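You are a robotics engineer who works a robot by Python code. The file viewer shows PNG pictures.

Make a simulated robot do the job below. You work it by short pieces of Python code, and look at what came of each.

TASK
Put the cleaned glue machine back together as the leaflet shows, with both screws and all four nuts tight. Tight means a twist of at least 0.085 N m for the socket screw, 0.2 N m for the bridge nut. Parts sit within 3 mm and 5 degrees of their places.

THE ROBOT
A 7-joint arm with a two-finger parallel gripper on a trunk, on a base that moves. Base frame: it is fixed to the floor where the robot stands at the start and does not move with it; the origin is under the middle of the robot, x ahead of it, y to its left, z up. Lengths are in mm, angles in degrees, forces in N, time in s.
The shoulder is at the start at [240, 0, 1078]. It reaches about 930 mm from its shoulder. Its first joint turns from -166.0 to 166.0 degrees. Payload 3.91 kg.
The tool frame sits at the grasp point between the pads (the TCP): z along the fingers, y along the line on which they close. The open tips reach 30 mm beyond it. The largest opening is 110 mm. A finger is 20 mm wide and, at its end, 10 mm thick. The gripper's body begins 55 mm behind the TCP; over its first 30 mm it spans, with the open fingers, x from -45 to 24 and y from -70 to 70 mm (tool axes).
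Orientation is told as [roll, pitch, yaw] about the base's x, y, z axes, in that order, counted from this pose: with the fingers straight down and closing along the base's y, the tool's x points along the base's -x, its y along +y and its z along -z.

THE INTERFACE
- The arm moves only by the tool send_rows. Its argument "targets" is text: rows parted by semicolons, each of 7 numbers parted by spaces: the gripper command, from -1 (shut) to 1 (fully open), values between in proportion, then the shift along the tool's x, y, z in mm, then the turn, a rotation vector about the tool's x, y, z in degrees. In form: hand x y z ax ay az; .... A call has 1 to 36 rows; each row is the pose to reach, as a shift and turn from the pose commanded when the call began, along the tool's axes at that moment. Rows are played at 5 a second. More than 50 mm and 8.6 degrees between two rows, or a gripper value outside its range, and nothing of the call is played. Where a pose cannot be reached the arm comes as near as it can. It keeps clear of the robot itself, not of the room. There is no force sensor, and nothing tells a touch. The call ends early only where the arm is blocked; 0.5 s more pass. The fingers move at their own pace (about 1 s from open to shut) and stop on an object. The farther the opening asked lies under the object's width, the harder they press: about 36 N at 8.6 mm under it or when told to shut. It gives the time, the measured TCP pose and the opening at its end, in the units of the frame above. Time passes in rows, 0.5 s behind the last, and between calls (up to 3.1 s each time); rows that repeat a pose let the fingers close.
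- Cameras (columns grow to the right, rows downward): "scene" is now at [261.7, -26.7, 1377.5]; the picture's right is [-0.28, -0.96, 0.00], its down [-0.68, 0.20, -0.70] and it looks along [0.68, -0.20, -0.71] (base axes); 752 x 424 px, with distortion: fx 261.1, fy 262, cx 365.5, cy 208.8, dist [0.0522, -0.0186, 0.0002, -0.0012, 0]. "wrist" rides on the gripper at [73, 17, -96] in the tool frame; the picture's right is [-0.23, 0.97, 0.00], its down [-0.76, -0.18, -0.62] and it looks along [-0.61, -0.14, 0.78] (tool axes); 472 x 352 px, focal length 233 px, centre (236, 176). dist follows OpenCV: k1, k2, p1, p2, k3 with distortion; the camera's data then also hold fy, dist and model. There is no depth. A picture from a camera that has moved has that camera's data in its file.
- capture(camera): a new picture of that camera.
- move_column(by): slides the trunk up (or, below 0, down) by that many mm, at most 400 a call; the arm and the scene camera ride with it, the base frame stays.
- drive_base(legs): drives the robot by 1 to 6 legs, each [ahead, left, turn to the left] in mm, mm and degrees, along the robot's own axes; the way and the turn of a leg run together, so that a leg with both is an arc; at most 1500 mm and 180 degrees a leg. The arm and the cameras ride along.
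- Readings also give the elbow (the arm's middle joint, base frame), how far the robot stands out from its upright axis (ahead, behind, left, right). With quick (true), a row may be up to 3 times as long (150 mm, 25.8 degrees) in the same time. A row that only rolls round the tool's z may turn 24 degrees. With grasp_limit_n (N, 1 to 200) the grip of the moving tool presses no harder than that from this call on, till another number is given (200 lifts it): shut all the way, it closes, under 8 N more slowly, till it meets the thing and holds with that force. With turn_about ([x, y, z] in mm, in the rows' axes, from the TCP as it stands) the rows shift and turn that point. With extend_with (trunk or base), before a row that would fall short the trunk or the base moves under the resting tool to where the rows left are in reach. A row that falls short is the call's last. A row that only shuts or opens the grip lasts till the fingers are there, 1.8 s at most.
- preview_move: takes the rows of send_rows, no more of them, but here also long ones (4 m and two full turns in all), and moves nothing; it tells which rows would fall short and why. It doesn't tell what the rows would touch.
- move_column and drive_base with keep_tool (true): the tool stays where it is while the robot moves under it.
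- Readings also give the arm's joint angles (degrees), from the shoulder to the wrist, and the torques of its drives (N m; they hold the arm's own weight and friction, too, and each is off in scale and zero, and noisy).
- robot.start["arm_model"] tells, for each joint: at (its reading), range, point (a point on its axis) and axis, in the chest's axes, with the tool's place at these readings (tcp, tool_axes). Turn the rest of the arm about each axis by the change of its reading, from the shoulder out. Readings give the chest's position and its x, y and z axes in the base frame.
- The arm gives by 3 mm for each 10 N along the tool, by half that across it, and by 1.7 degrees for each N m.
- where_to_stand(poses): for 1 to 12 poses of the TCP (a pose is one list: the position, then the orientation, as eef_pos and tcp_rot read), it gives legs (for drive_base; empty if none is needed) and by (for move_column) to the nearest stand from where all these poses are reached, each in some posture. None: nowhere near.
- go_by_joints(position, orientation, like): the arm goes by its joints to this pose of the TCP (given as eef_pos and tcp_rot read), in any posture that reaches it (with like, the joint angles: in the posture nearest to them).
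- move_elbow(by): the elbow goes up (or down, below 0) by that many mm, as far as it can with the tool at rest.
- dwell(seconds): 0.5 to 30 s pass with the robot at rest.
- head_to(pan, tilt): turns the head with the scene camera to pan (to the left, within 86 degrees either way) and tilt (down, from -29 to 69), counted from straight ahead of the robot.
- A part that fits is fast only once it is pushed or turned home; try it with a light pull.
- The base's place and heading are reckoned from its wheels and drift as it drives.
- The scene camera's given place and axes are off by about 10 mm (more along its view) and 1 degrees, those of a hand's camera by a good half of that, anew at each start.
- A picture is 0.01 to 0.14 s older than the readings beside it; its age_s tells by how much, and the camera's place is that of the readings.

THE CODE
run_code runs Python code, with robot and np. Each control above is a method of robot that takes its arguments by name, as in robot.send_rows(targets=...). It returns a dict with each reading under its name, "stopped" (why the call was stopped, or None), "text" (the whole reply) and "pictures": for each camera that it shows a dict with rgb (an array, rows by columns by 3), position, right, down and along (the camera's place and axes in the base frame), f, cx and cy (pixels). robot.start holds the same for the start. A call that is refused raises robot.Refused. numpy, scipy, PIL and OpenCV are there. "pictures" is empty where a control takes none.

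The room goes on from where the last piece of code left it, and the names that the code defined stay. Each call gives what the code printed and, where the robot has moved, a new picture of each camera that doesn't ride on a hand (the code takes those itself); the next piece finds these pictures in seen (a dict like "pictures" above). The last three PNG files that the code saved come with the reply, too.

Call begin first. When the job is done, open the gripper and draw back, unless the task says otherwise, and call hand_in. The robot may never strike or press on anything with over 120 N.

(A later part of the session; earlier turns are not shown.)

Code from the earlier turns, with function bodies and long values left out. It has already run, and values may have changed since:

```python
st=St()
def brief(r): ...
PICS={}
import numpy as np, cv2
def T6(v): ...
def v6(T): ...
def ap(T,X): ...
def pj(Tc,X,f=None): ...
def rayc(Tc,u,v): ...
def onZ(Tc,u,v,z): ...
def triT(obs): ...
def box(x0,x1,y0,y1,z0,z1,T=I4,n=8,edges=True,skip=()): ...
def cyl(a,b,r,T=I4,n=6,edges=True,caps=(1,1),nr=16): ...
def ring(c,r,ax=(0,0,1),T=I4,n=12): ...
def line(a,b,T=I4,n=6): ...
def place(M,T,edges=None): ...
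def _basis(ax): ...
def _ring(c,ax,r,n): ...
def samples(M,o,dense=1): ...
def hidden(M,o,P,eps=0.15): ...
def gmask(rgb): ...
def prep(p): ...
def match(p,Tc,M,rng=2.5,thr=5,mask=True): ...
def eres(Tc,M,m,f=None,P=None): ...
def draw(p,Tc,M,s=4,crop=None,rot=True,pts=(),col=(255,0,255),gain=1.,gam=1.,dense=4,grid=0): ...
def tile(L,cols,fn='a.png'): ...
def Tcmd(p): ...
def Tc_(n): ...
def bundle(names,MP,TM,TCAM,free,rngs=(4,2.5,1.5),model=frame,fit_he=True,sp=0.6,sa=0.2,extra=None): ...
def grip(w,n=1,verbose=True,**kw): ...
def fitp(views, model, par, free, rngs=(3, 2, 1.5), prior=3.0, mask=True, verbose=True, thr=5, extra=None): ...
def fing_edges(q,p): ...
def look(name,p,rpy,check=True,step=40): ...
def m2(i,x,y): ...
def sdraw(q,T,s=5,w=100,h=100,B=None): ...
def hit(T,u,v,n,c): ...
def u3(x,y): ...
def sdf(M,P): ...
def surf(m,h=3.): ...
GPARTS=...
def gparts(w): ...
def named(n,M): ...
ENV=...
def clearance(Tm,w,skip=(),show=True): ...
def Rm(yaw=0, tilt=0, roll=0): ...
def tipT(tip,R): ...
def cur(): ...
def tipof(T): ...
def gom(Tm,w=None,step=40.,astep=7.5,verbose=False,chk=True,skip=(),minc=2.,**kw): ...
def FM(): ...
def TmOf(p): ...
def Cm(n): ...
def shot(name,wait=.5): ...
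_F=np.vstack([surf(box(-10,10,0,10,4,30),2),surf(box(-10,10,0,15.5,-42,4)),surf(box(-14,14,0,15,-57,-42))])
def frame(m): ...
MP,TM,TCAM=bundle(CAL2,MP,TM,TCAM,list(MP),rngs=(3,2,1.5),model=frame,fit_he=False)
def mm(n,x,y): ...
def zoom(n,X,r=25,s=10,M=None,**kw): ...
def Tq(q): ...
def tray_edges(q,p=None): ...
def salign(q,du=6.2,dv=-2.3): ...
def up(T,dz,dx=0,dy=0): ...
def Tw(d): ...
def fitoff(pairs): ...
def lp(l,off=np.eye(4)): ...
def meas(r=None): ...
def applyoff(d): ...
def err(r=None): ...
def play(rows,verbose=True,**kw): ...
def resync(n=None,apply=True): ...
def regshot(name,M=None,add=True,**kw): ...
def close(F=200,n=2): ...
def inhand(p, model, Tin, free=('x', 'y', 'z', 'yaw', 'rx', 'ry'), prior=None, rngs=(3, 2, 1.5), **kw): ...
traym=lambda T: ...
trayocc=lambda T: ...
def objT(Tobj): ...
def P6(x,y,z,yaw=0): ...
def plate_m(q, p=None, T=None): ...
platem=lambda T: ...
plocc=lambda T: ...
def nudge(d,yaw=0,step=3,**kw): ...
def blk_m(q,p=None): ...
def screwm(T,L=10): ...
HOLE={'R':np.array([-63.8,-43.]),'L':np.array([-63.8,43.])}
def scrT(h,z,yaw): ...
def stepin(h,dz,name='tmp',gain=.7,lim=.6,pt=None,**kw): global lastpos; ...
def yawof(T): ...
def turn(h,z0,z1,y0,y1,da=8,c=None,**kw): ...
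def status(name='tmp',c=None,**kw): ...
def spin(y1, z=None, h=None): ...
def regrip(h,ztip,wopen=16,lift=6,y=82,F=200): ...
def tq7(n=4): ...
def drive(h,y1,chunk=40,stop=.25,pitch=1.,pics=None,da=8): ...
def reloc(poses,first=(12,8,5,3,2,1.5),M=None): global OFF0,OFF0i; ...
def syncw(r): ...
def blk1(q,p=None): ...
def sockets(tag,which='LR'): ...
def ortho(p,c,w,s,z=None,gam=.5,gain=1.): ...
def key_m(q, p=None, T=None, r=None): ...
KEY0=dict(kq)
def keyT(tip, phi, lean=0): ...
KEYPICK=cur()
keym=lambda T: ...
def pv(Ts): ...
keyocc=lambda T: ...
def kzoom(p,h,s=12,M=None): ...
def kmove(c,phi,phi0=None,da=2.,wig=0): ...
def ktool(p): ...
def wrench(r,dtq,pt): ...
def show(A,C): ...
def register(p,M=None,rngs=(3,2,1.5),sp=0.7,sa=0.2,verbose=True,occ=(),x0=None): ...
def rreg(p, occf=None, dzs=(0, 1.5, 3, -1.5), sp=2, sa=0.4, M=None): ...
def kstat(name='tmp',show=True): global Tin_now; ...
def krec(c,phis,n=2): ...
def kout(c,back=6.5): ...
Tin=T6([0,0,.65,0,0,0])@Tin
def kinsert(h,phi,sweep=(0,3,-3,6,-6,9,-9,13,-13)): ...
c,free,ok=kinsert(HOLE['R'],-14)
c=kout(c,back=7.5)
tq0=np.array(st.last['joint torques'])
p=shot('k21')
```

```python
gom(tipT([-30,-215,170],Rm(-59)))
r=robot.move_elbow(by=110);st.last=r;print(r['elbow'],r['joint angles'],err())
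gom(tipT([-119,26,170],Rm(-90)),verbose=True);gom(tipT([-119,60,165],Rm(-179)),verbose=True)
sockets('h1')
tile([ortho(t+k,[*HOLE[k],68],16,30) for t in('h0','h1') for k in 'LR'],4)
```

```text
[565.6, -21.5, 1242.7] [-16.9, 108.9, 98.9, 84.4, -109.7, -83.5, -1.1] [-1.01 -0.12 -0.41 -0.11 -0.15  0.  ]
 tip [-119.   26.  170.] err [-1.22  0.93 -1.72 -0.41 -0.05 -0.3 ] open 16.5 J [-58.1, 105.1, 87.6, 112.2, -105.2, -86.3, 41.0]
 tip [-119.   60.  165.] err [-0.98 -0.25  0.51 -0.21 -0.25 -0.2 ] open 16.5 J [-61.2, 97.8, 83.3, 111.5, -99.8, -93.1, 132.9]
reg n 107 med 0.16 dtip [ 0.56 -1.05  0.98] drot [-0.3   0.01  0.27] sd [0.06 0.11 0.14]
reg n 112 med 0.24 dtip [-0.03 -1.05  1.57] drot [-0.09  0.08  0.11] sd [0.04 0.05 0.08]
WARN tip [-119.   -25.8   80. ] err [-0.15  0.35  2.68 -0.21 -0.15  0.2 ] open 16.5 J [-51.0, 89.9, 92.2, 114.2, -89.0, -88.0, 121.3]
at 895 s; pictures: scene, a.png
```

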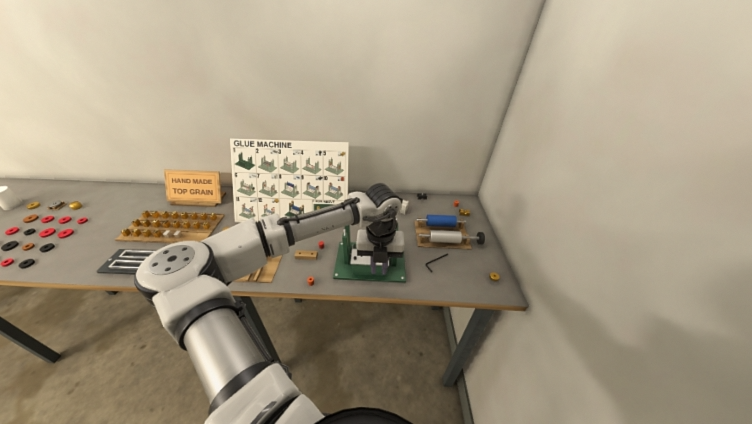

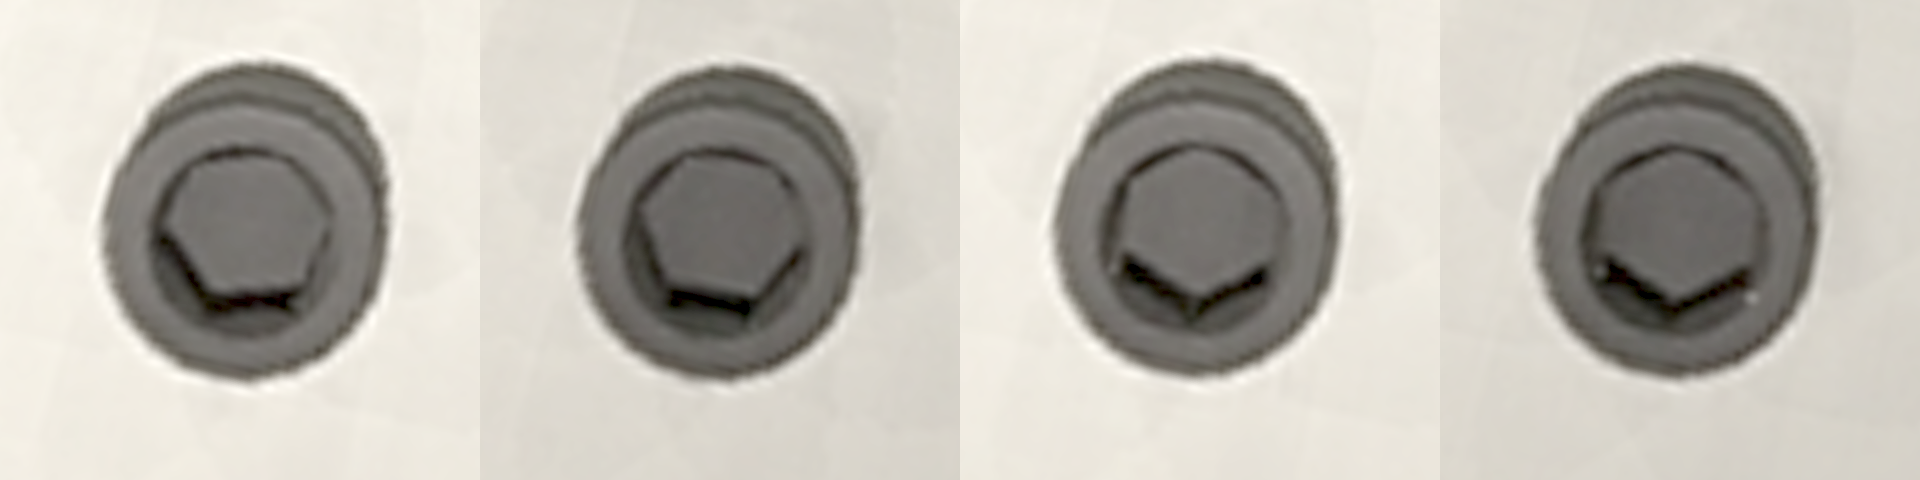

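```python
gom([tipT([-119,-20,175],Rm(-179)),tipT([-80,0,185],Rm(-90))]);gom(tipT([0,0,185],Rm(0)),w=110)
r=robot.drive_base(legs=[[225,-15,0]],keep_tool=True);syncw(r);print(r['text'])
reloc([tipT([0,0,180],Rm(0)),tipT([-10,20,170],Rm(60)),tipT([10,-30,165],Rm(20)),tipT([0,-20,170],Rm(-70)),tipT([0,40,170],Rm(-30)),tipT([20,-60,170],Rm(0))])
robot.head_to(pan=-8,tilt=48);print(brief(st.last),st.last['chest position'])
```

```text
t: 906.8
eef_pos: [803.9, -116.9, 1025.7]
tcp_rot: [-0.1, 0.0, -4.3]
opening: 109.7
joint angles: [-66.9, 111.1, 83.1, 132.4, -110.2, -80.8, -60.5]
joint torques: [0.11, 8.89, -8.27, -2.66, -0.17, -0.05, 0.04]
elbow: [621.7, 193.1, 1275.8]
trunk travel left (down, up): [-658.0, 25.0]
robot x, y, heading: [218.5, -102.1, 0.3]
stands out: [632.0, 340.0, 365.0, 340.0]
chest position: [359.4, -103.9, 1142.3]
chest axes: [[1.0, 0.0037, -0.0003], [-0.0037, 1.0, -0.0001], [0.0003, 0.0001, 1.0]]
head pan, tilt: [-3.1, 40.1]
reg n 439 med 0.19 dtip [-5.97 -1.4  -0.06] drot [-0.12 -0.14 -0.51] sd [0.12 0.14 0.13]
first [ 6.04 -1.34  0.06  0.12 -0.14  0.51]
reg n 427 med 0.19 dtip [ 0.59 -0.4   0.08] drot [0.39 0.21 0.01] sd [0.12 0.11 0.11]
reg n 371 med 0.21 dtip [-0.53  0.08 -0.45] drot [ 0.59 -0.05  0.04] sd [0.1  0.13 0.14]
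reg n 354 med 0.20 dtip [-0.47 -0.18 -0.19] drot [0.12 0.1  0.29] sd [0.25 0.13 0.18]
reg n 534 med 0.21 dtip [-0.76 -0.77 -0.19] drot [0.09 0.19 0.08] sd [0.12 0.08 0.15]
reg n 353 med 0.20 dtip [ 0.72  0.16 -0.81] drot [ 0.47 -0.14 -0.12] sd [0.11 0.13 0.15]
applied [-0.11  0.02 -0.24  0.28  0.03  0.05]
reading off [-0.37 -0.28  0.55 -0.16 -0.13 -0.24]
t=920 pos=[819.8, -178.7, 1008.8] rot=[0.5, 0.2, -4.6] open=109.7 J=[-53.5, 103.3, 83.3, 128.6, -104.4, -87.4, -70.7] stopped=None [359.6, -102.8, 1137.5]
at 922 s; pictures: scene
```

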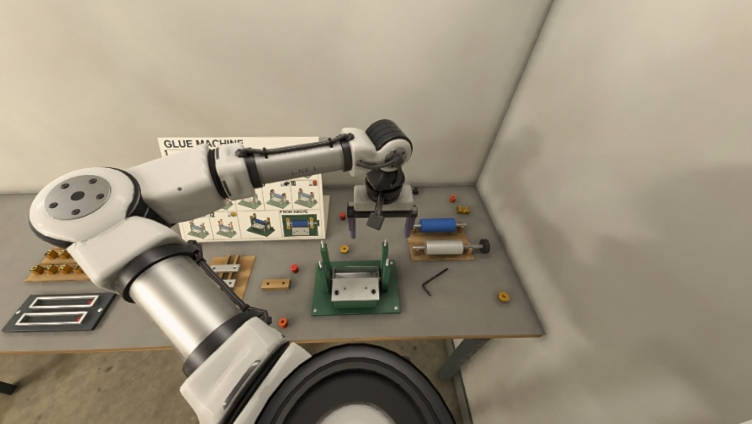

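```python
import inspect, os
print(os.listdir('pics')[:20])
for n in ['L0','L1']:
    p=PICS[n]; print(n, p.keys(), p['rgb'].shape)
a=[cv2.resize(PICS[n]['rgb'][::-1,::-1],None,fx=2,fy=2,interpolation=cv2.INTER_CUBIC) for n in ['L0','L1']]
tile(a,2,'a.png')
cells=[k for k in PICS if k.startswith('cell')]
print(cells)
tile([cv2.resize(PICS[n]['rgb'][:240][::-1,::-1],None,fx=1.0,fy=1.0,interpolation=cv2.INTER_CUBIC) for n in cells],4,'b.png')
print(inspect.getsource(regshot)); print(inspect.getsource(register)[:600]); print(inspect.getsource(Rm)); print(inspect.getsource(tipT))
```

```text
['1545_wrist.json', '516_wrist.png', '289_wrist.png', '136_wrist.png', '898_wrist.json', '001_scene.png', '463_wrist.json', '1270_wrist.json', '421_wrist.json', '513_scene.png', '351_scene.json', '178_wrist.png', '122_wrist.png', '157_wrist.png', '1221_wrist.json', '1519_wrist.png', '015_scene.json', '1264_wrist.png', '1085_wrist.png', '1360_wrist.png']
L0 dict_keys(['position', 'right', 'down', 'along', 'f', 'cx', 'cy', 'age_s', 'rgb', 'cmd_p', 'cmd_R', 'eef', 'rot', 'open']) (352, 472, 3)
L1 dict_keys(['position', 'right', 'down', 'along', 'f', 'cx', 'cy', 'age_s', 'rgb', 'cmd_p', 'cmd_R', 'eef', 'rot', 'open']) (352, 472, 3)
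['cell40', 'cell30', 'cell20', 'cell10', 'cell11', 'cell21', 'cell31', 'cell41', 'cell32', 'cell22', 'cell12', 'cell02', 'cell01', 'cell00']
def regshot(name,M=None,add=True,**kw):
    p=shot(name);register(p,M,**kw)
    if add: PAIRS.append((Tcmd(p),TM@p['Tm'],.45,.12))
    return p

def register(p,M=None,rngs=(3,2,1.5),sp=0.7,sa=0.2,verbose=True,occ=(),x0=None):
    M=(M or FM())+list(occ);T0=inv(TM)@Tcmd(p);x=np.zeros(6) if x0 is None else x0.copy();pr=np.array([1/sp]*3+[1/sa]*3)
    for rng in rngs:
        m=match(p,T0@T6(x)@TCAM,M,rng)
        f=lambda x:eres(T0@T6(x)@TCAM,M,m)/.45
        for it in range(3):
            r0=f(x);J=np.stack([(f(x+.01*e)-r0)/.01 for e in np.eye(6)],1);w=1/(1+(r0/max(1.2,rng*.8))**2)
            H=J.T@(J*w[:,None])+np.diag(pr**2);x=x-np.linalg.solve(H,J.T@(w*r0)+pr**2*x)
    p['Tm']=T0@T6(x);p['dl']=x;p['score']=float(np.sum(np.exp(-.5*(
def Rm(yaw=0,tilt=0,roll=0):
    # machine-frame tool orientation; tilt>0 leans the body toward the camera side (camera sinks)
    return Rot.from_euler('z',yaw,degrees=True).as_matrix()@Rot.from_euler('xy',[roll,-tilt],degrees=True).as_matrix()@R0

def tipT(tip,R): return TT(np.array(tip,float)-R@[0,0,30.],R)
at 922 s; pictures: a.png, b.png
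```

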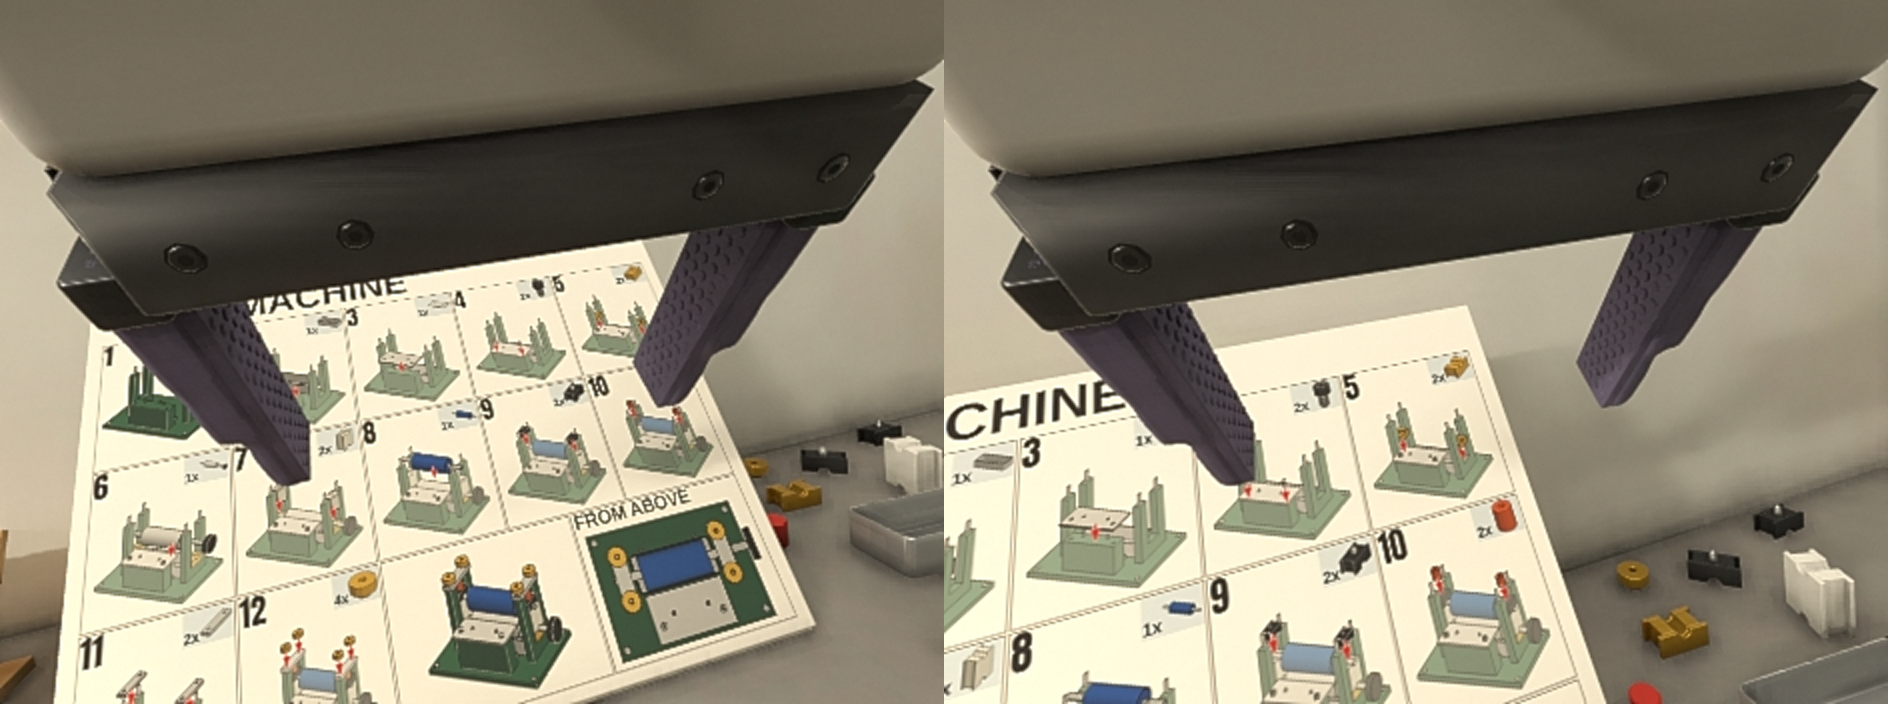

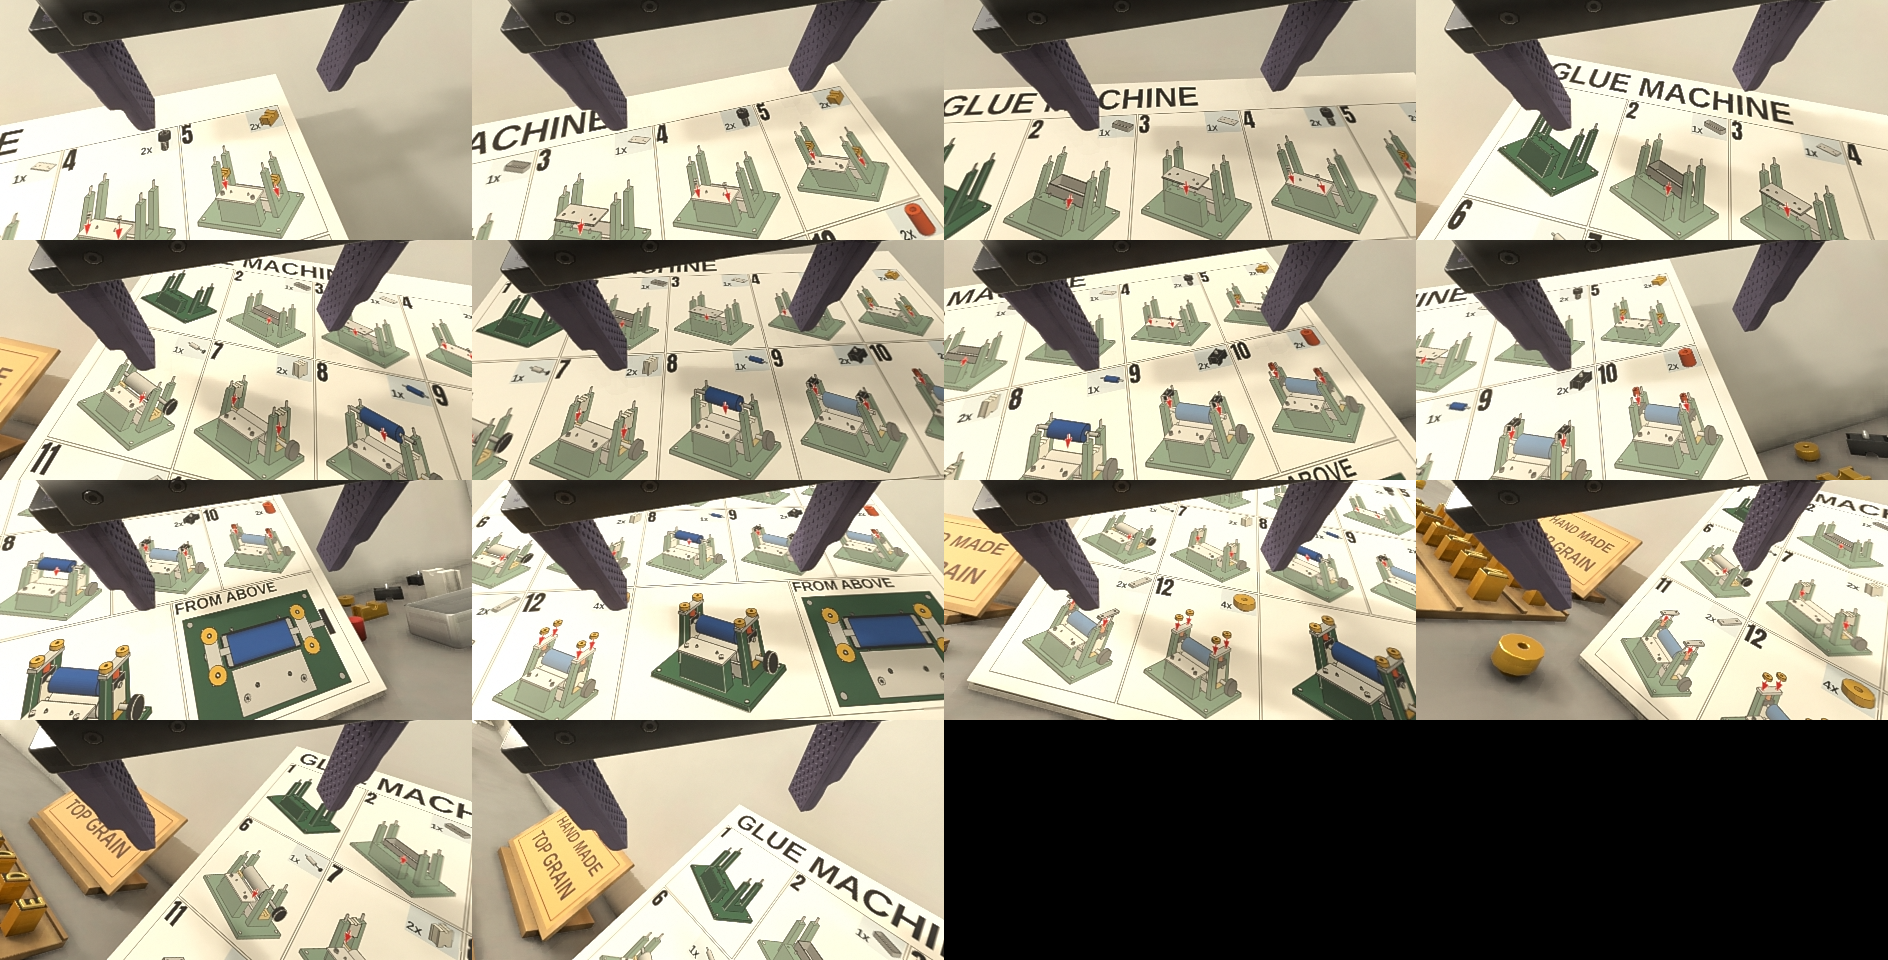

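```python
ENV['steel']=named('steel',[cyl((85,-200,24),(85,-300,24),21),cyl((85,-163,24),(85,-370,24),6),cyl((85,-355,24),(85,-372,24),25)])
ENV['blue']=named('blue',[cyl((165,-200,24),(165,-300,24),21),cyl((165,-163,24),(165,-338,24),6)])
ENV['red']=named('red',[cyl((213,38,-10),(213,38,12),10),cyl((40,165,-10),(40,165,12),10)])
ENV['white2']=named('white2',[box(227,265,-132,-110,-10,33)])
ENV['black1']=named('black1',[cyl((312,-98,-10),(312,-98,14),22)])
ENV['black2']=named('black2',[cyl((341,-204,-10),(341,-204,14),22)])
ENV['nut2']=named('nut2',[cyl((100,35,-10),(100,35,1),13)])
ENV['nut3']=named('nut3',[cyl((333,-35,-10),(333,-35,1),13)])
gom([tipT((20,-60,190),Rm(0)),tipT((240,-40,190),Rm(0)),tipT((262,-25,60),Rm(0))],w=60,verbose=True)
p=shot('b0');print(st.last['elbow'] if 'elbow' in st.last else st.last.keys())
tile([draw(p,Cm(p),None,3,gam=.7,grid=20)],1,'a.png')
```

```text
tip [262. -25.  60.] err [-1.11 -0.25 -1.05  0.11  0.16  0.03] open 60.1 J [-32.4, 91.3, 96.7, 77.2, -92.7, -84.0, -40.0]
[780.0, 60.3, 1142.7]
at 925 s; pictures: scene, a.png
```

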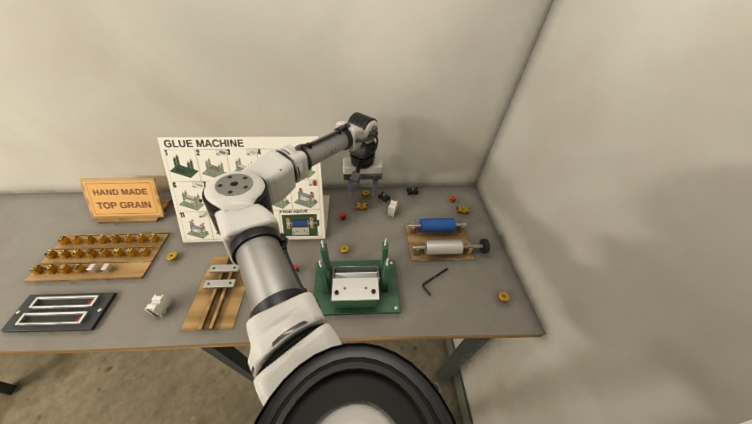

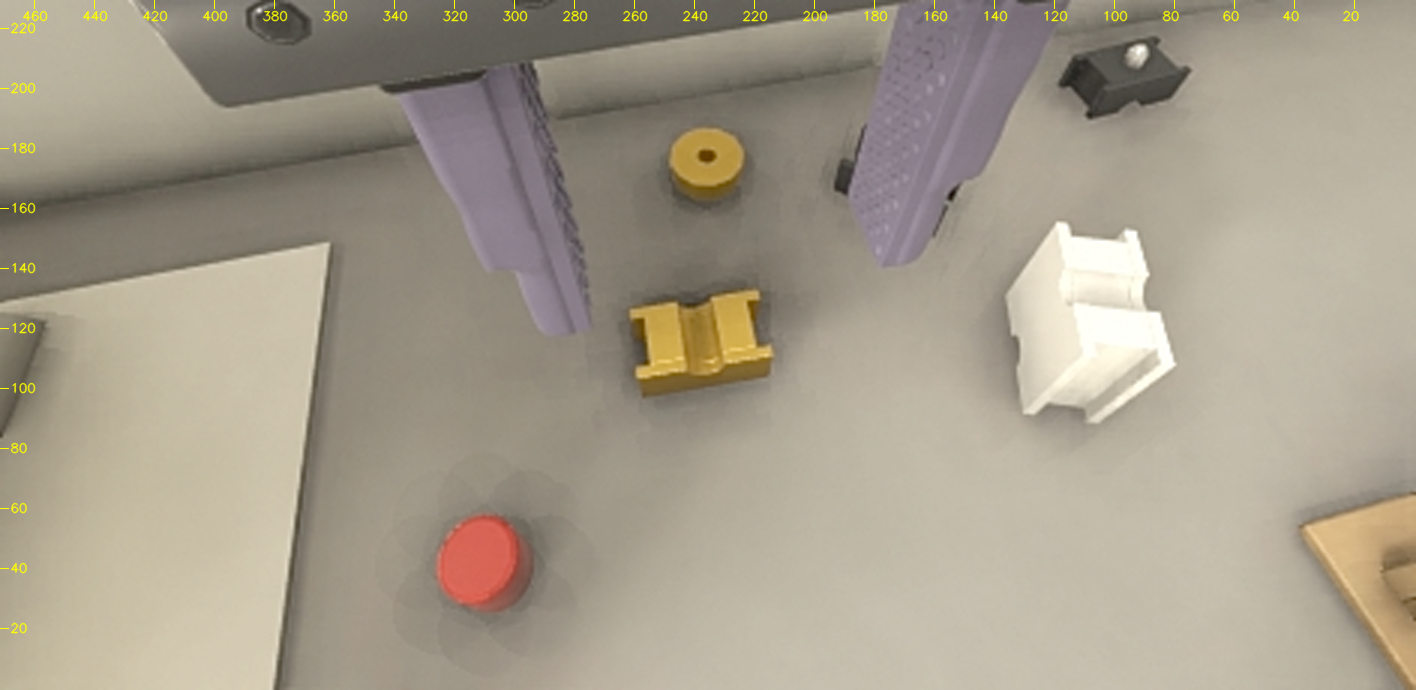

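```python
ENV['brass1']=named('brass1',[box(261,283,-39,1,-10,5)])
names=[]
for i,(tip,yaw) in enumerate([((275,-19,22),0),((272,-15,25),45),((272,-15,22),90),((272,15,35),90)]):
    gom(tipT(tip,Rm(yaw)),w=60);p=shot('b%d'%(i+1));names.append('b%d'%(i+1));print(err())
tile([zoom(n,(272,-19,0),(48,40),8,gam=.7,grid=10) for n in names],2,'a.png')
```

```text
[-1.06 -0.79  0.68  0.11  0.06  0.03]
[-0.76 -1.56 -0.14 -0.02 -0.07 -0.17]
[-0.04 -0.58 -0.13  0.01  0.16 -0.07]
Traceback (most recent call last):
  File "code111", line 4, in <module>
    gom(tipT(tip,Rm(yaw)),w=60);p=shot('b%d'%(i+1));names.append('b%d'%(i+1));print(err())
    ~~~^^^^^^^^^^^^^^^^^^^^^^^^
  File "code27", line 58, in gom
    if c[0][0]<minc: raise RuntimeError('clearance %s at tip %s'%(c[:3],tipof(inv(TM)@TT(p,R))))
                     ^^^^^^^^^^^^^^^^^^^^^^^^^^^^^^^^^^^^^^^^^^^^^^^^^^^^^^^^^^^^^^^^^^^^^^^^^^^
RuntimeError: clearance [(-4.4, 'j6', 'leaflet'), (15.4, 'conn', 'leaflet'), (22.4, 'wrist', 'leaflet')] at tip [272.     5.    30.67]
at 930 s; pictures: scene
```

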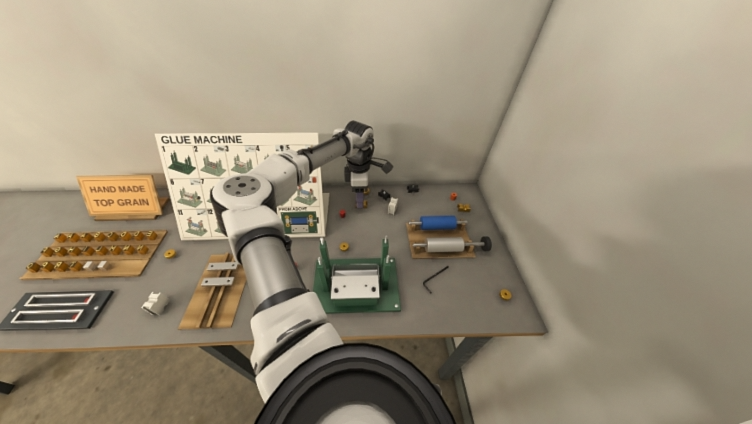

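```python
tile([zoom(n,(272,-19,0),(48,40),8,gam=.7,grid=10) for n in ['b0','b1','b2','b3']],2,'a.png')
clearance(tipT((272,-19,-4),Rm(90)),40,skip=('brass1',))
```

```text
clear [(6.0, 'fL', 'table'), (6.0, 'fR', 'table'), (19.5, 'j6', 'leaflet'), (39.6, 'conn', 'leaflet')]
at 930 s; pictures: a.png
```

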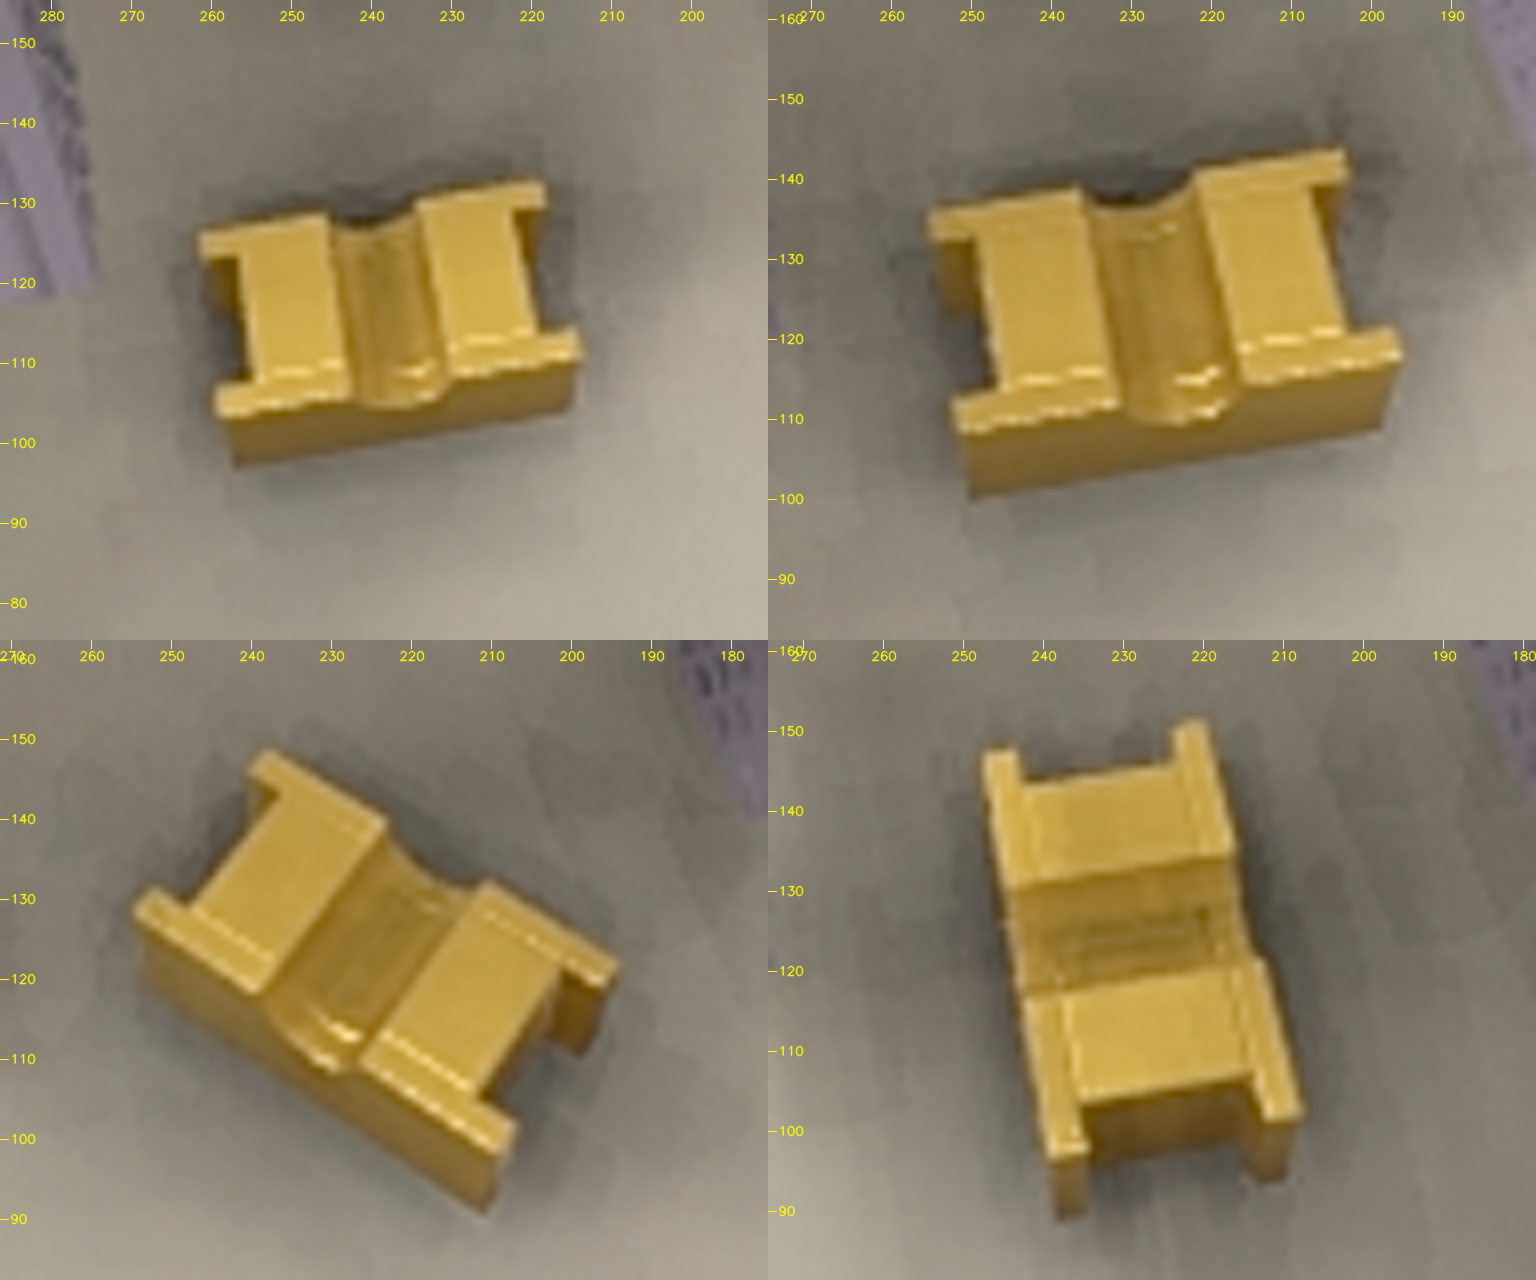

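```python
def bearing(T,d,top=True,bot=False,pin=False):
    a,b,ti,t,h,r=[d[k] for k in('a','b','ti','t','h','r')];M=[]
    for z,notch in((h,top),(0,bot)):
        for s in(1,-1):
            for u in(1,-1):
                M+=[line((s*(r if notch else 0),u*t,z),(s*b,u*t,z),T,4),line((s*b,u*t,z),(s*b,u*ti,z),T,1),line((s*b,u*ti,z),(s*a,u*ti,z),T,2)]
            M.append(line((s*a,-ti,z),(s*a,ti,z),T,5))
            if notch and z>0: M.append(line((s*r,-t,z),(s*r,t,z),T,5))
    for s in(1,-1):
        for u in(1,-1):
            M+=[line((s*b,u*t,0),(s*b,u*t,h),T,max(3,int(h/5))),line((s*b,u*ti,0),(s*b,u*ti,h),T,max(3,int(h/5)))]
            M.append(box(s*r,s*b,u*ti,u*t,0,h,T,edges=False))
        M.append(box(s*r,s*a,-ti-1,ti+1,0,h,T,edges=False))
    M.append(box(-r-1,r+1,-t,t,r if bot else 0,h-r if top else h,T,edges=False))
    if pin: M.append(cyl((0,0,h),(0,0,h+d['ph']),d['pr'],T,n=3,caps=(0,0)))
    return M
def fitobj(names,model,q,free,prior=None,vs=.5,rngs=(4,3,2,1.5),extra=(),**kw):
    # model(q)->prims ; each view gets its own small shift
    ps=[PICS[n] for n in names];q=dict(q);fr=list(free);pr=dict(prior or {})
    for i,p in enumerate(ps):
        p['_i']=i
        if len(ps)>1:
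            for k in 'xyz': q.setdefault('%s%d'%(k,i),0.);fr.append('%s%d'%(k,i));pr['%s%d'%(k,i)]=.15 if 'Tm' in p else vs
    def mod(q,p):
        i=p['_i'];return place(model(q)+list(extra),T6([q.get('x%d'%i,0),q.get('y%d'%i,0),q.get('z%d'%i,0),0,0,0]))
    q=fitp([(p,Cm(p)) for p in ps],mod,q,fr,rngs=rngs,prior=pr,**kw)
    return q,mod
q=dict(x=272,y=-19,z=-10,yaw=90,a=14.5,b=19,ti=7.5,t=10.5,h=14,r=5)
tile([zoom(n,(272,-19,0),(48,40),8,M=bearing(Tq(q),q),gam=.7,dense=2) for n in ['b0','b1','b2','b3']],2,'b.png')
q,mod=fitobj(['b0','b1','b2','b3'],lambda q:bearing(Tq(q),q),q,['x','y','z','yaw','a','b','ti','t','h','r'],prior=dict(z=.3))
tile([zoom(n,(272,-19,0),(48,40),8,M=mod(q,PICS[n]),gam=.7,dense=2) for n in ['b0','b1','b2','b3']],2,'a.png')
```

```text
n 309 med 0.11 x=271.20(0.28) y=-19.48(0.26) z=-9.86(0.29) yaw=86.90(0.09) a=15.12(0.05) b=19.07(0.06) ti=7.34(0.05) t=10.46(0.04) h=15.48(0.19) r=5.34(0.04) x0=0.05(0.28) y0=-0.42(0.27) z0=0.09(0.40) x1=0.21(0.28) y1=-0.38(0.27) z1=-0.01(0.35) x2=-0.23(0.28) y2=0.22(0.26) z2=0.14(0.36) x3=-0.05(0.27) y3=0.57(0.30) z3=0.15(0.36)
at 930 s; pictures: b.png, a.png
```

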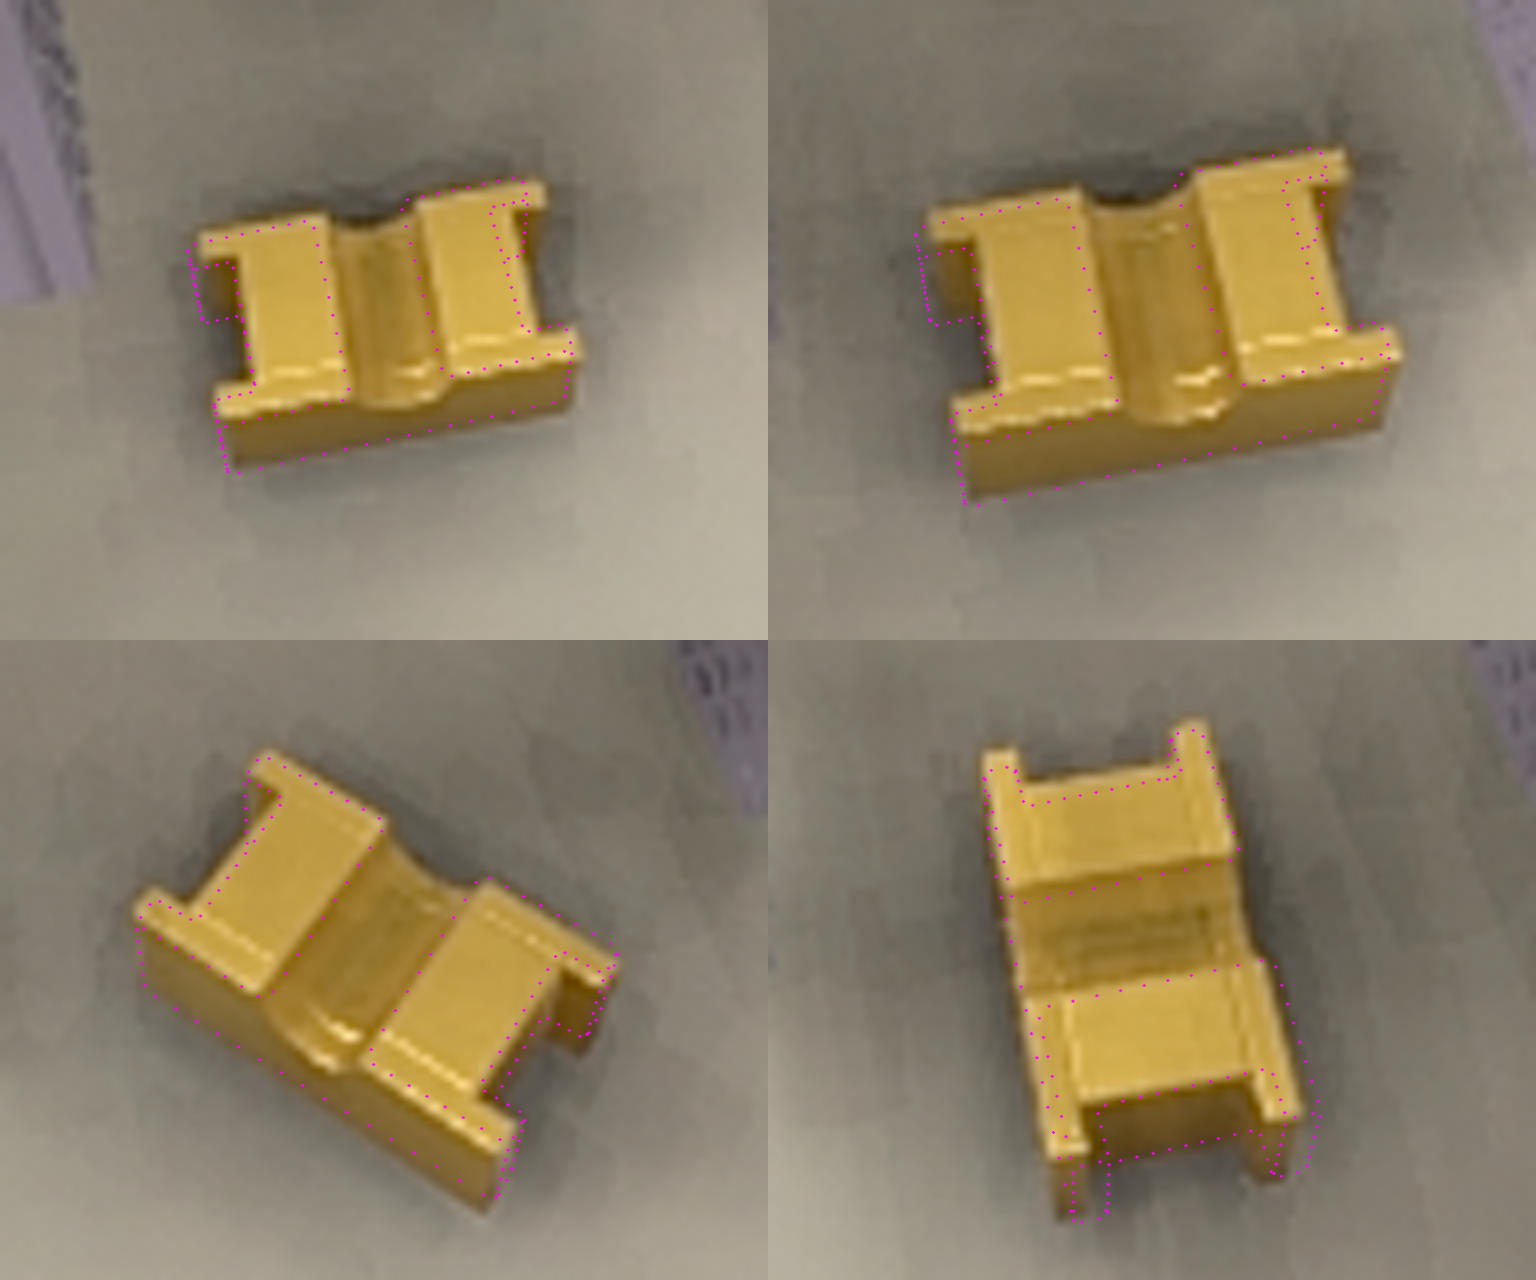

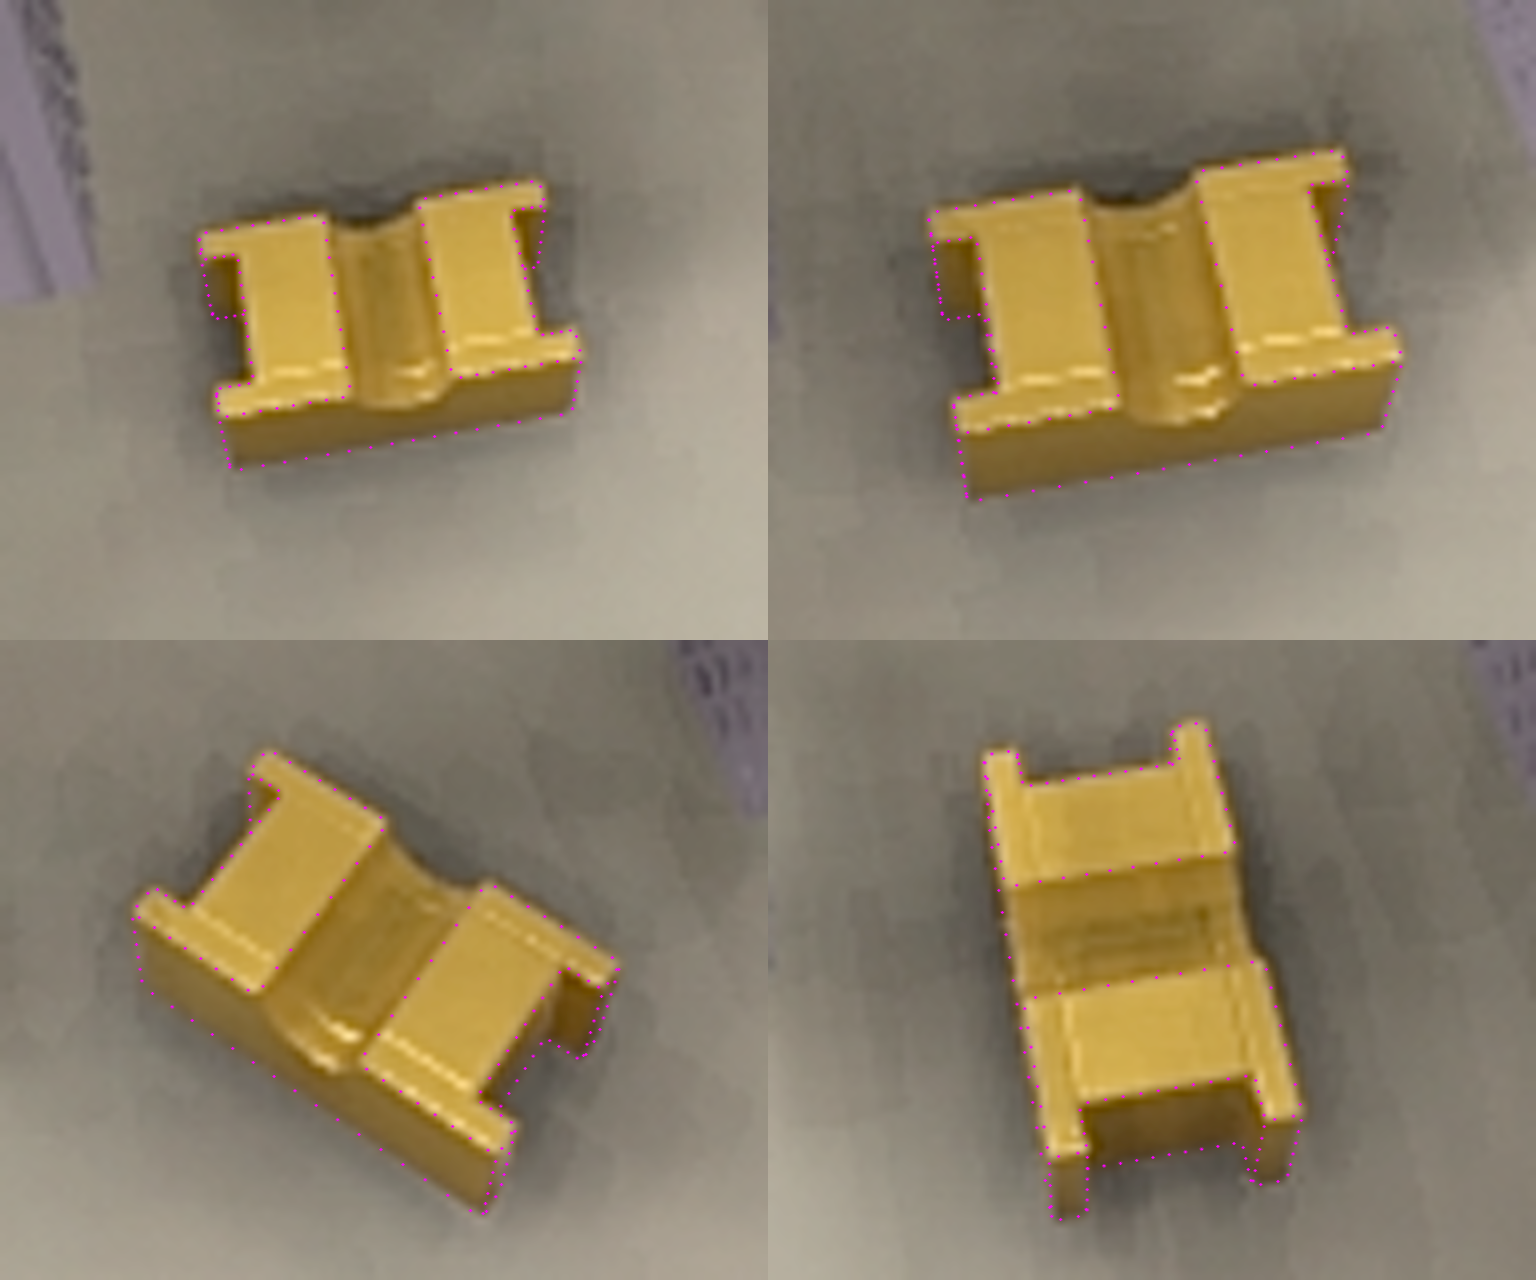

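```python
DB=dict(a=15.05,b=19.03,ti=7.4,t=10.48,h=15.5,r=5.33);qb1=dict(x=q['x'],y=q['y'],z=-10,yaw=q['yaw']-180)
for k,v in GPARTS.items(): print(k,v.min(0),v.max(0))
print(_F.min(0),_F.max(0))
print([ (j['range']) for j in robot.start['arm_model']['joints']] if 'joints' in robot.start['arm_model'] else robot.start['arm_model'])
TG=tipT((3,0,13.2),Rm(0,-42))   # tool pose in the bearing frame
for nm,To in [('pick1',Tq(qb1)),('seatL',P6(0,75,25.4)),('topL',P6(0,75,125)),('seatR',P6(0,-75,25.4)),('pick2',P6(247,-358,-10,90))]:
    print(nm);clearance(To@TG,30,skip=('brass1',));print(pv([To@TG]))
```

```text
body [ -24.  -60. -110.] [ 24.  60. -55.]
conn [ -45.  -18. -110.] [-24.  18. -56.]
cam [  58.57    0.75 -131.53] [104.09  41.01 -86.51]
brk [  26.68   -1.74 -134.61] [  83.33   29.63 -102.31]
wrist [ -38.    -37.98 -165.  ] [  37.92   37.98 -105.  ]
j6 [ -64.93  -64.93 -255.  ] [  64.93   64.93 -165.  ]
[-14.   0. -57.] [14.  15.5 30. ]
{'at': [-86.94, 101.35, 59.19, 106.47, 68.54, 115.16, 152.49], 'range': [[-164.0, 164.0], [-66.0, 124.0], [-147.0, 147.0], [2.0, 147.0], [-164.0, 164.0], [-115.0, 115.0], [-172.0, 172.0]], 'point': [[100.0, 0.0, 100.0], [100.0, 0.0, 0.0], [105.7, 105.7, 21.3], [148.9, 347.3, 88.6], [251.7, 330.8, 149.3], [448.1, 228.4, 253.5], [448.2, 228.4, 183.5]], 'axis': [[0.0, 0.0, -1.0], [0.9986, -0.0534, 0.0], [0.0524, 0.979, 0.1968], [0.5204, 0.1414, -0.8421], [0.8025, -0.418, 0.4257], [0.462, 0.8869, 0.0001], [0.0006, -0.0002, -1.0]], 'slides': [False, False, False, False, False, False, False], 'tcp': [448.2, 228.4, 48.5], 'tool_axes': [[-1.0, 0.0001, -0.0006], [0.0001, 1.0, -0.0002], [0.0006, -0.0002, -1.0]]}
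pick1
clear [(4.0, 'conn', 'white2'), (6.5, 'fL', 'table'), (6.5, 'fR', 'table'), (23.7, 'body', 'white2')]
would fall short: row 1 (row 1: joint 7 at its end (1 is at the shoulder); short by 13.0 mm and 64.0 degrees; another posture of the arm reaches the last pose; with extend_with the robot looks for a place from which the rows are in reach)
seatL
clear [(1.9, 'fR', 'tray'), (6.5, 'body', 'frame'), (6.5, 'j6', 'leaflet'), (8.1, 'fL', 'frame')]
every row is in reach
topL
clear [(12.6, 'fL', 'stud'), (12.6, 'fR', 'stud'), (57.5, 'j6', 'leaflet'), (62.6, 'body', 'stud')]
every row is in reach
seatR
clear [(1.9, 'fL', 'tray'), (6.5, 'body', 'frame'), (8.1, 'fR', 'frame'), (38.0, 'cam', 'stud')]
every row is in reach
pick2
clear [(6.5, 'fL', 'table'), (6.5, 'fR', 'table'), (15.6, 'body', 'blue'), (44.3, 'conn', 'blue')]
every row is in reach
at 930 s; pictures: scene
```

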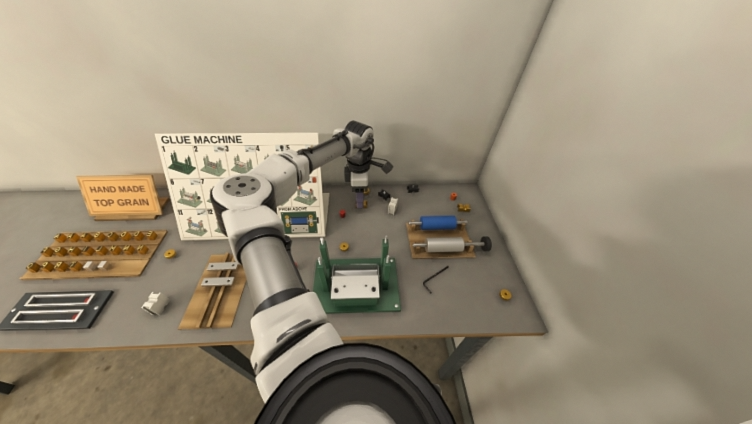

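```python
TG=tipT((6,0,12.9),Rm(0,-39));Tb=Tq(qb1)
for nm,To in [('pick1',Tb),('seatL',P6(0,75,25.4))]: clearance(To@TG,34,skip=('brass1',))
gom([tipT((272,-15,70),Rm(90)),tipT((230,-70,130),Rm(0))],w=40)
gom([tipT((250,-60,110),Rm(-93,-39)),up(Tb@TG,35)],verbose=True)
p=shot('b5');print(st.last['elbow'])
q=dict(qb1);q,mod=fitobj(['b5'],lambda q:bearing(Tq(q),DB),q,['x','y','z','yaw'],prior=dict(z=.5))
tile([draw(p,Cm(p),mod(q,p),3,gam=.7,dense=2)],1,'a.png')
```

```text
clear [(6.6, 'fL', 'table'), (6.6, 'fR', 'table'), (8.4, 'conn', 'white2'), (26.3, 'body', 'white2')]
clear [(2.0, 'fR', 'tray'), (5.3, 'body', 'frame'), (10.1, 'fL', 'frame'), (15.7, 'j6', 'leaflet')]
 tip [270.88 -25.47  37.9 ] err [-0.7   0.62 -1.04 -0.07  0.17 -0.11] open 40.1 J [-11.3, 96.6, 115.9, 68.5, -80.0, -97.8, 42.1]
[818.7, -60.3, 1151.0]
n 81 med 0.25 x=270.99(0.07) y=-19.74(0.08) z=-10.81(0.38) yaw=-92.58(0.19)
at 938 s; pictures: scene, a.png
```

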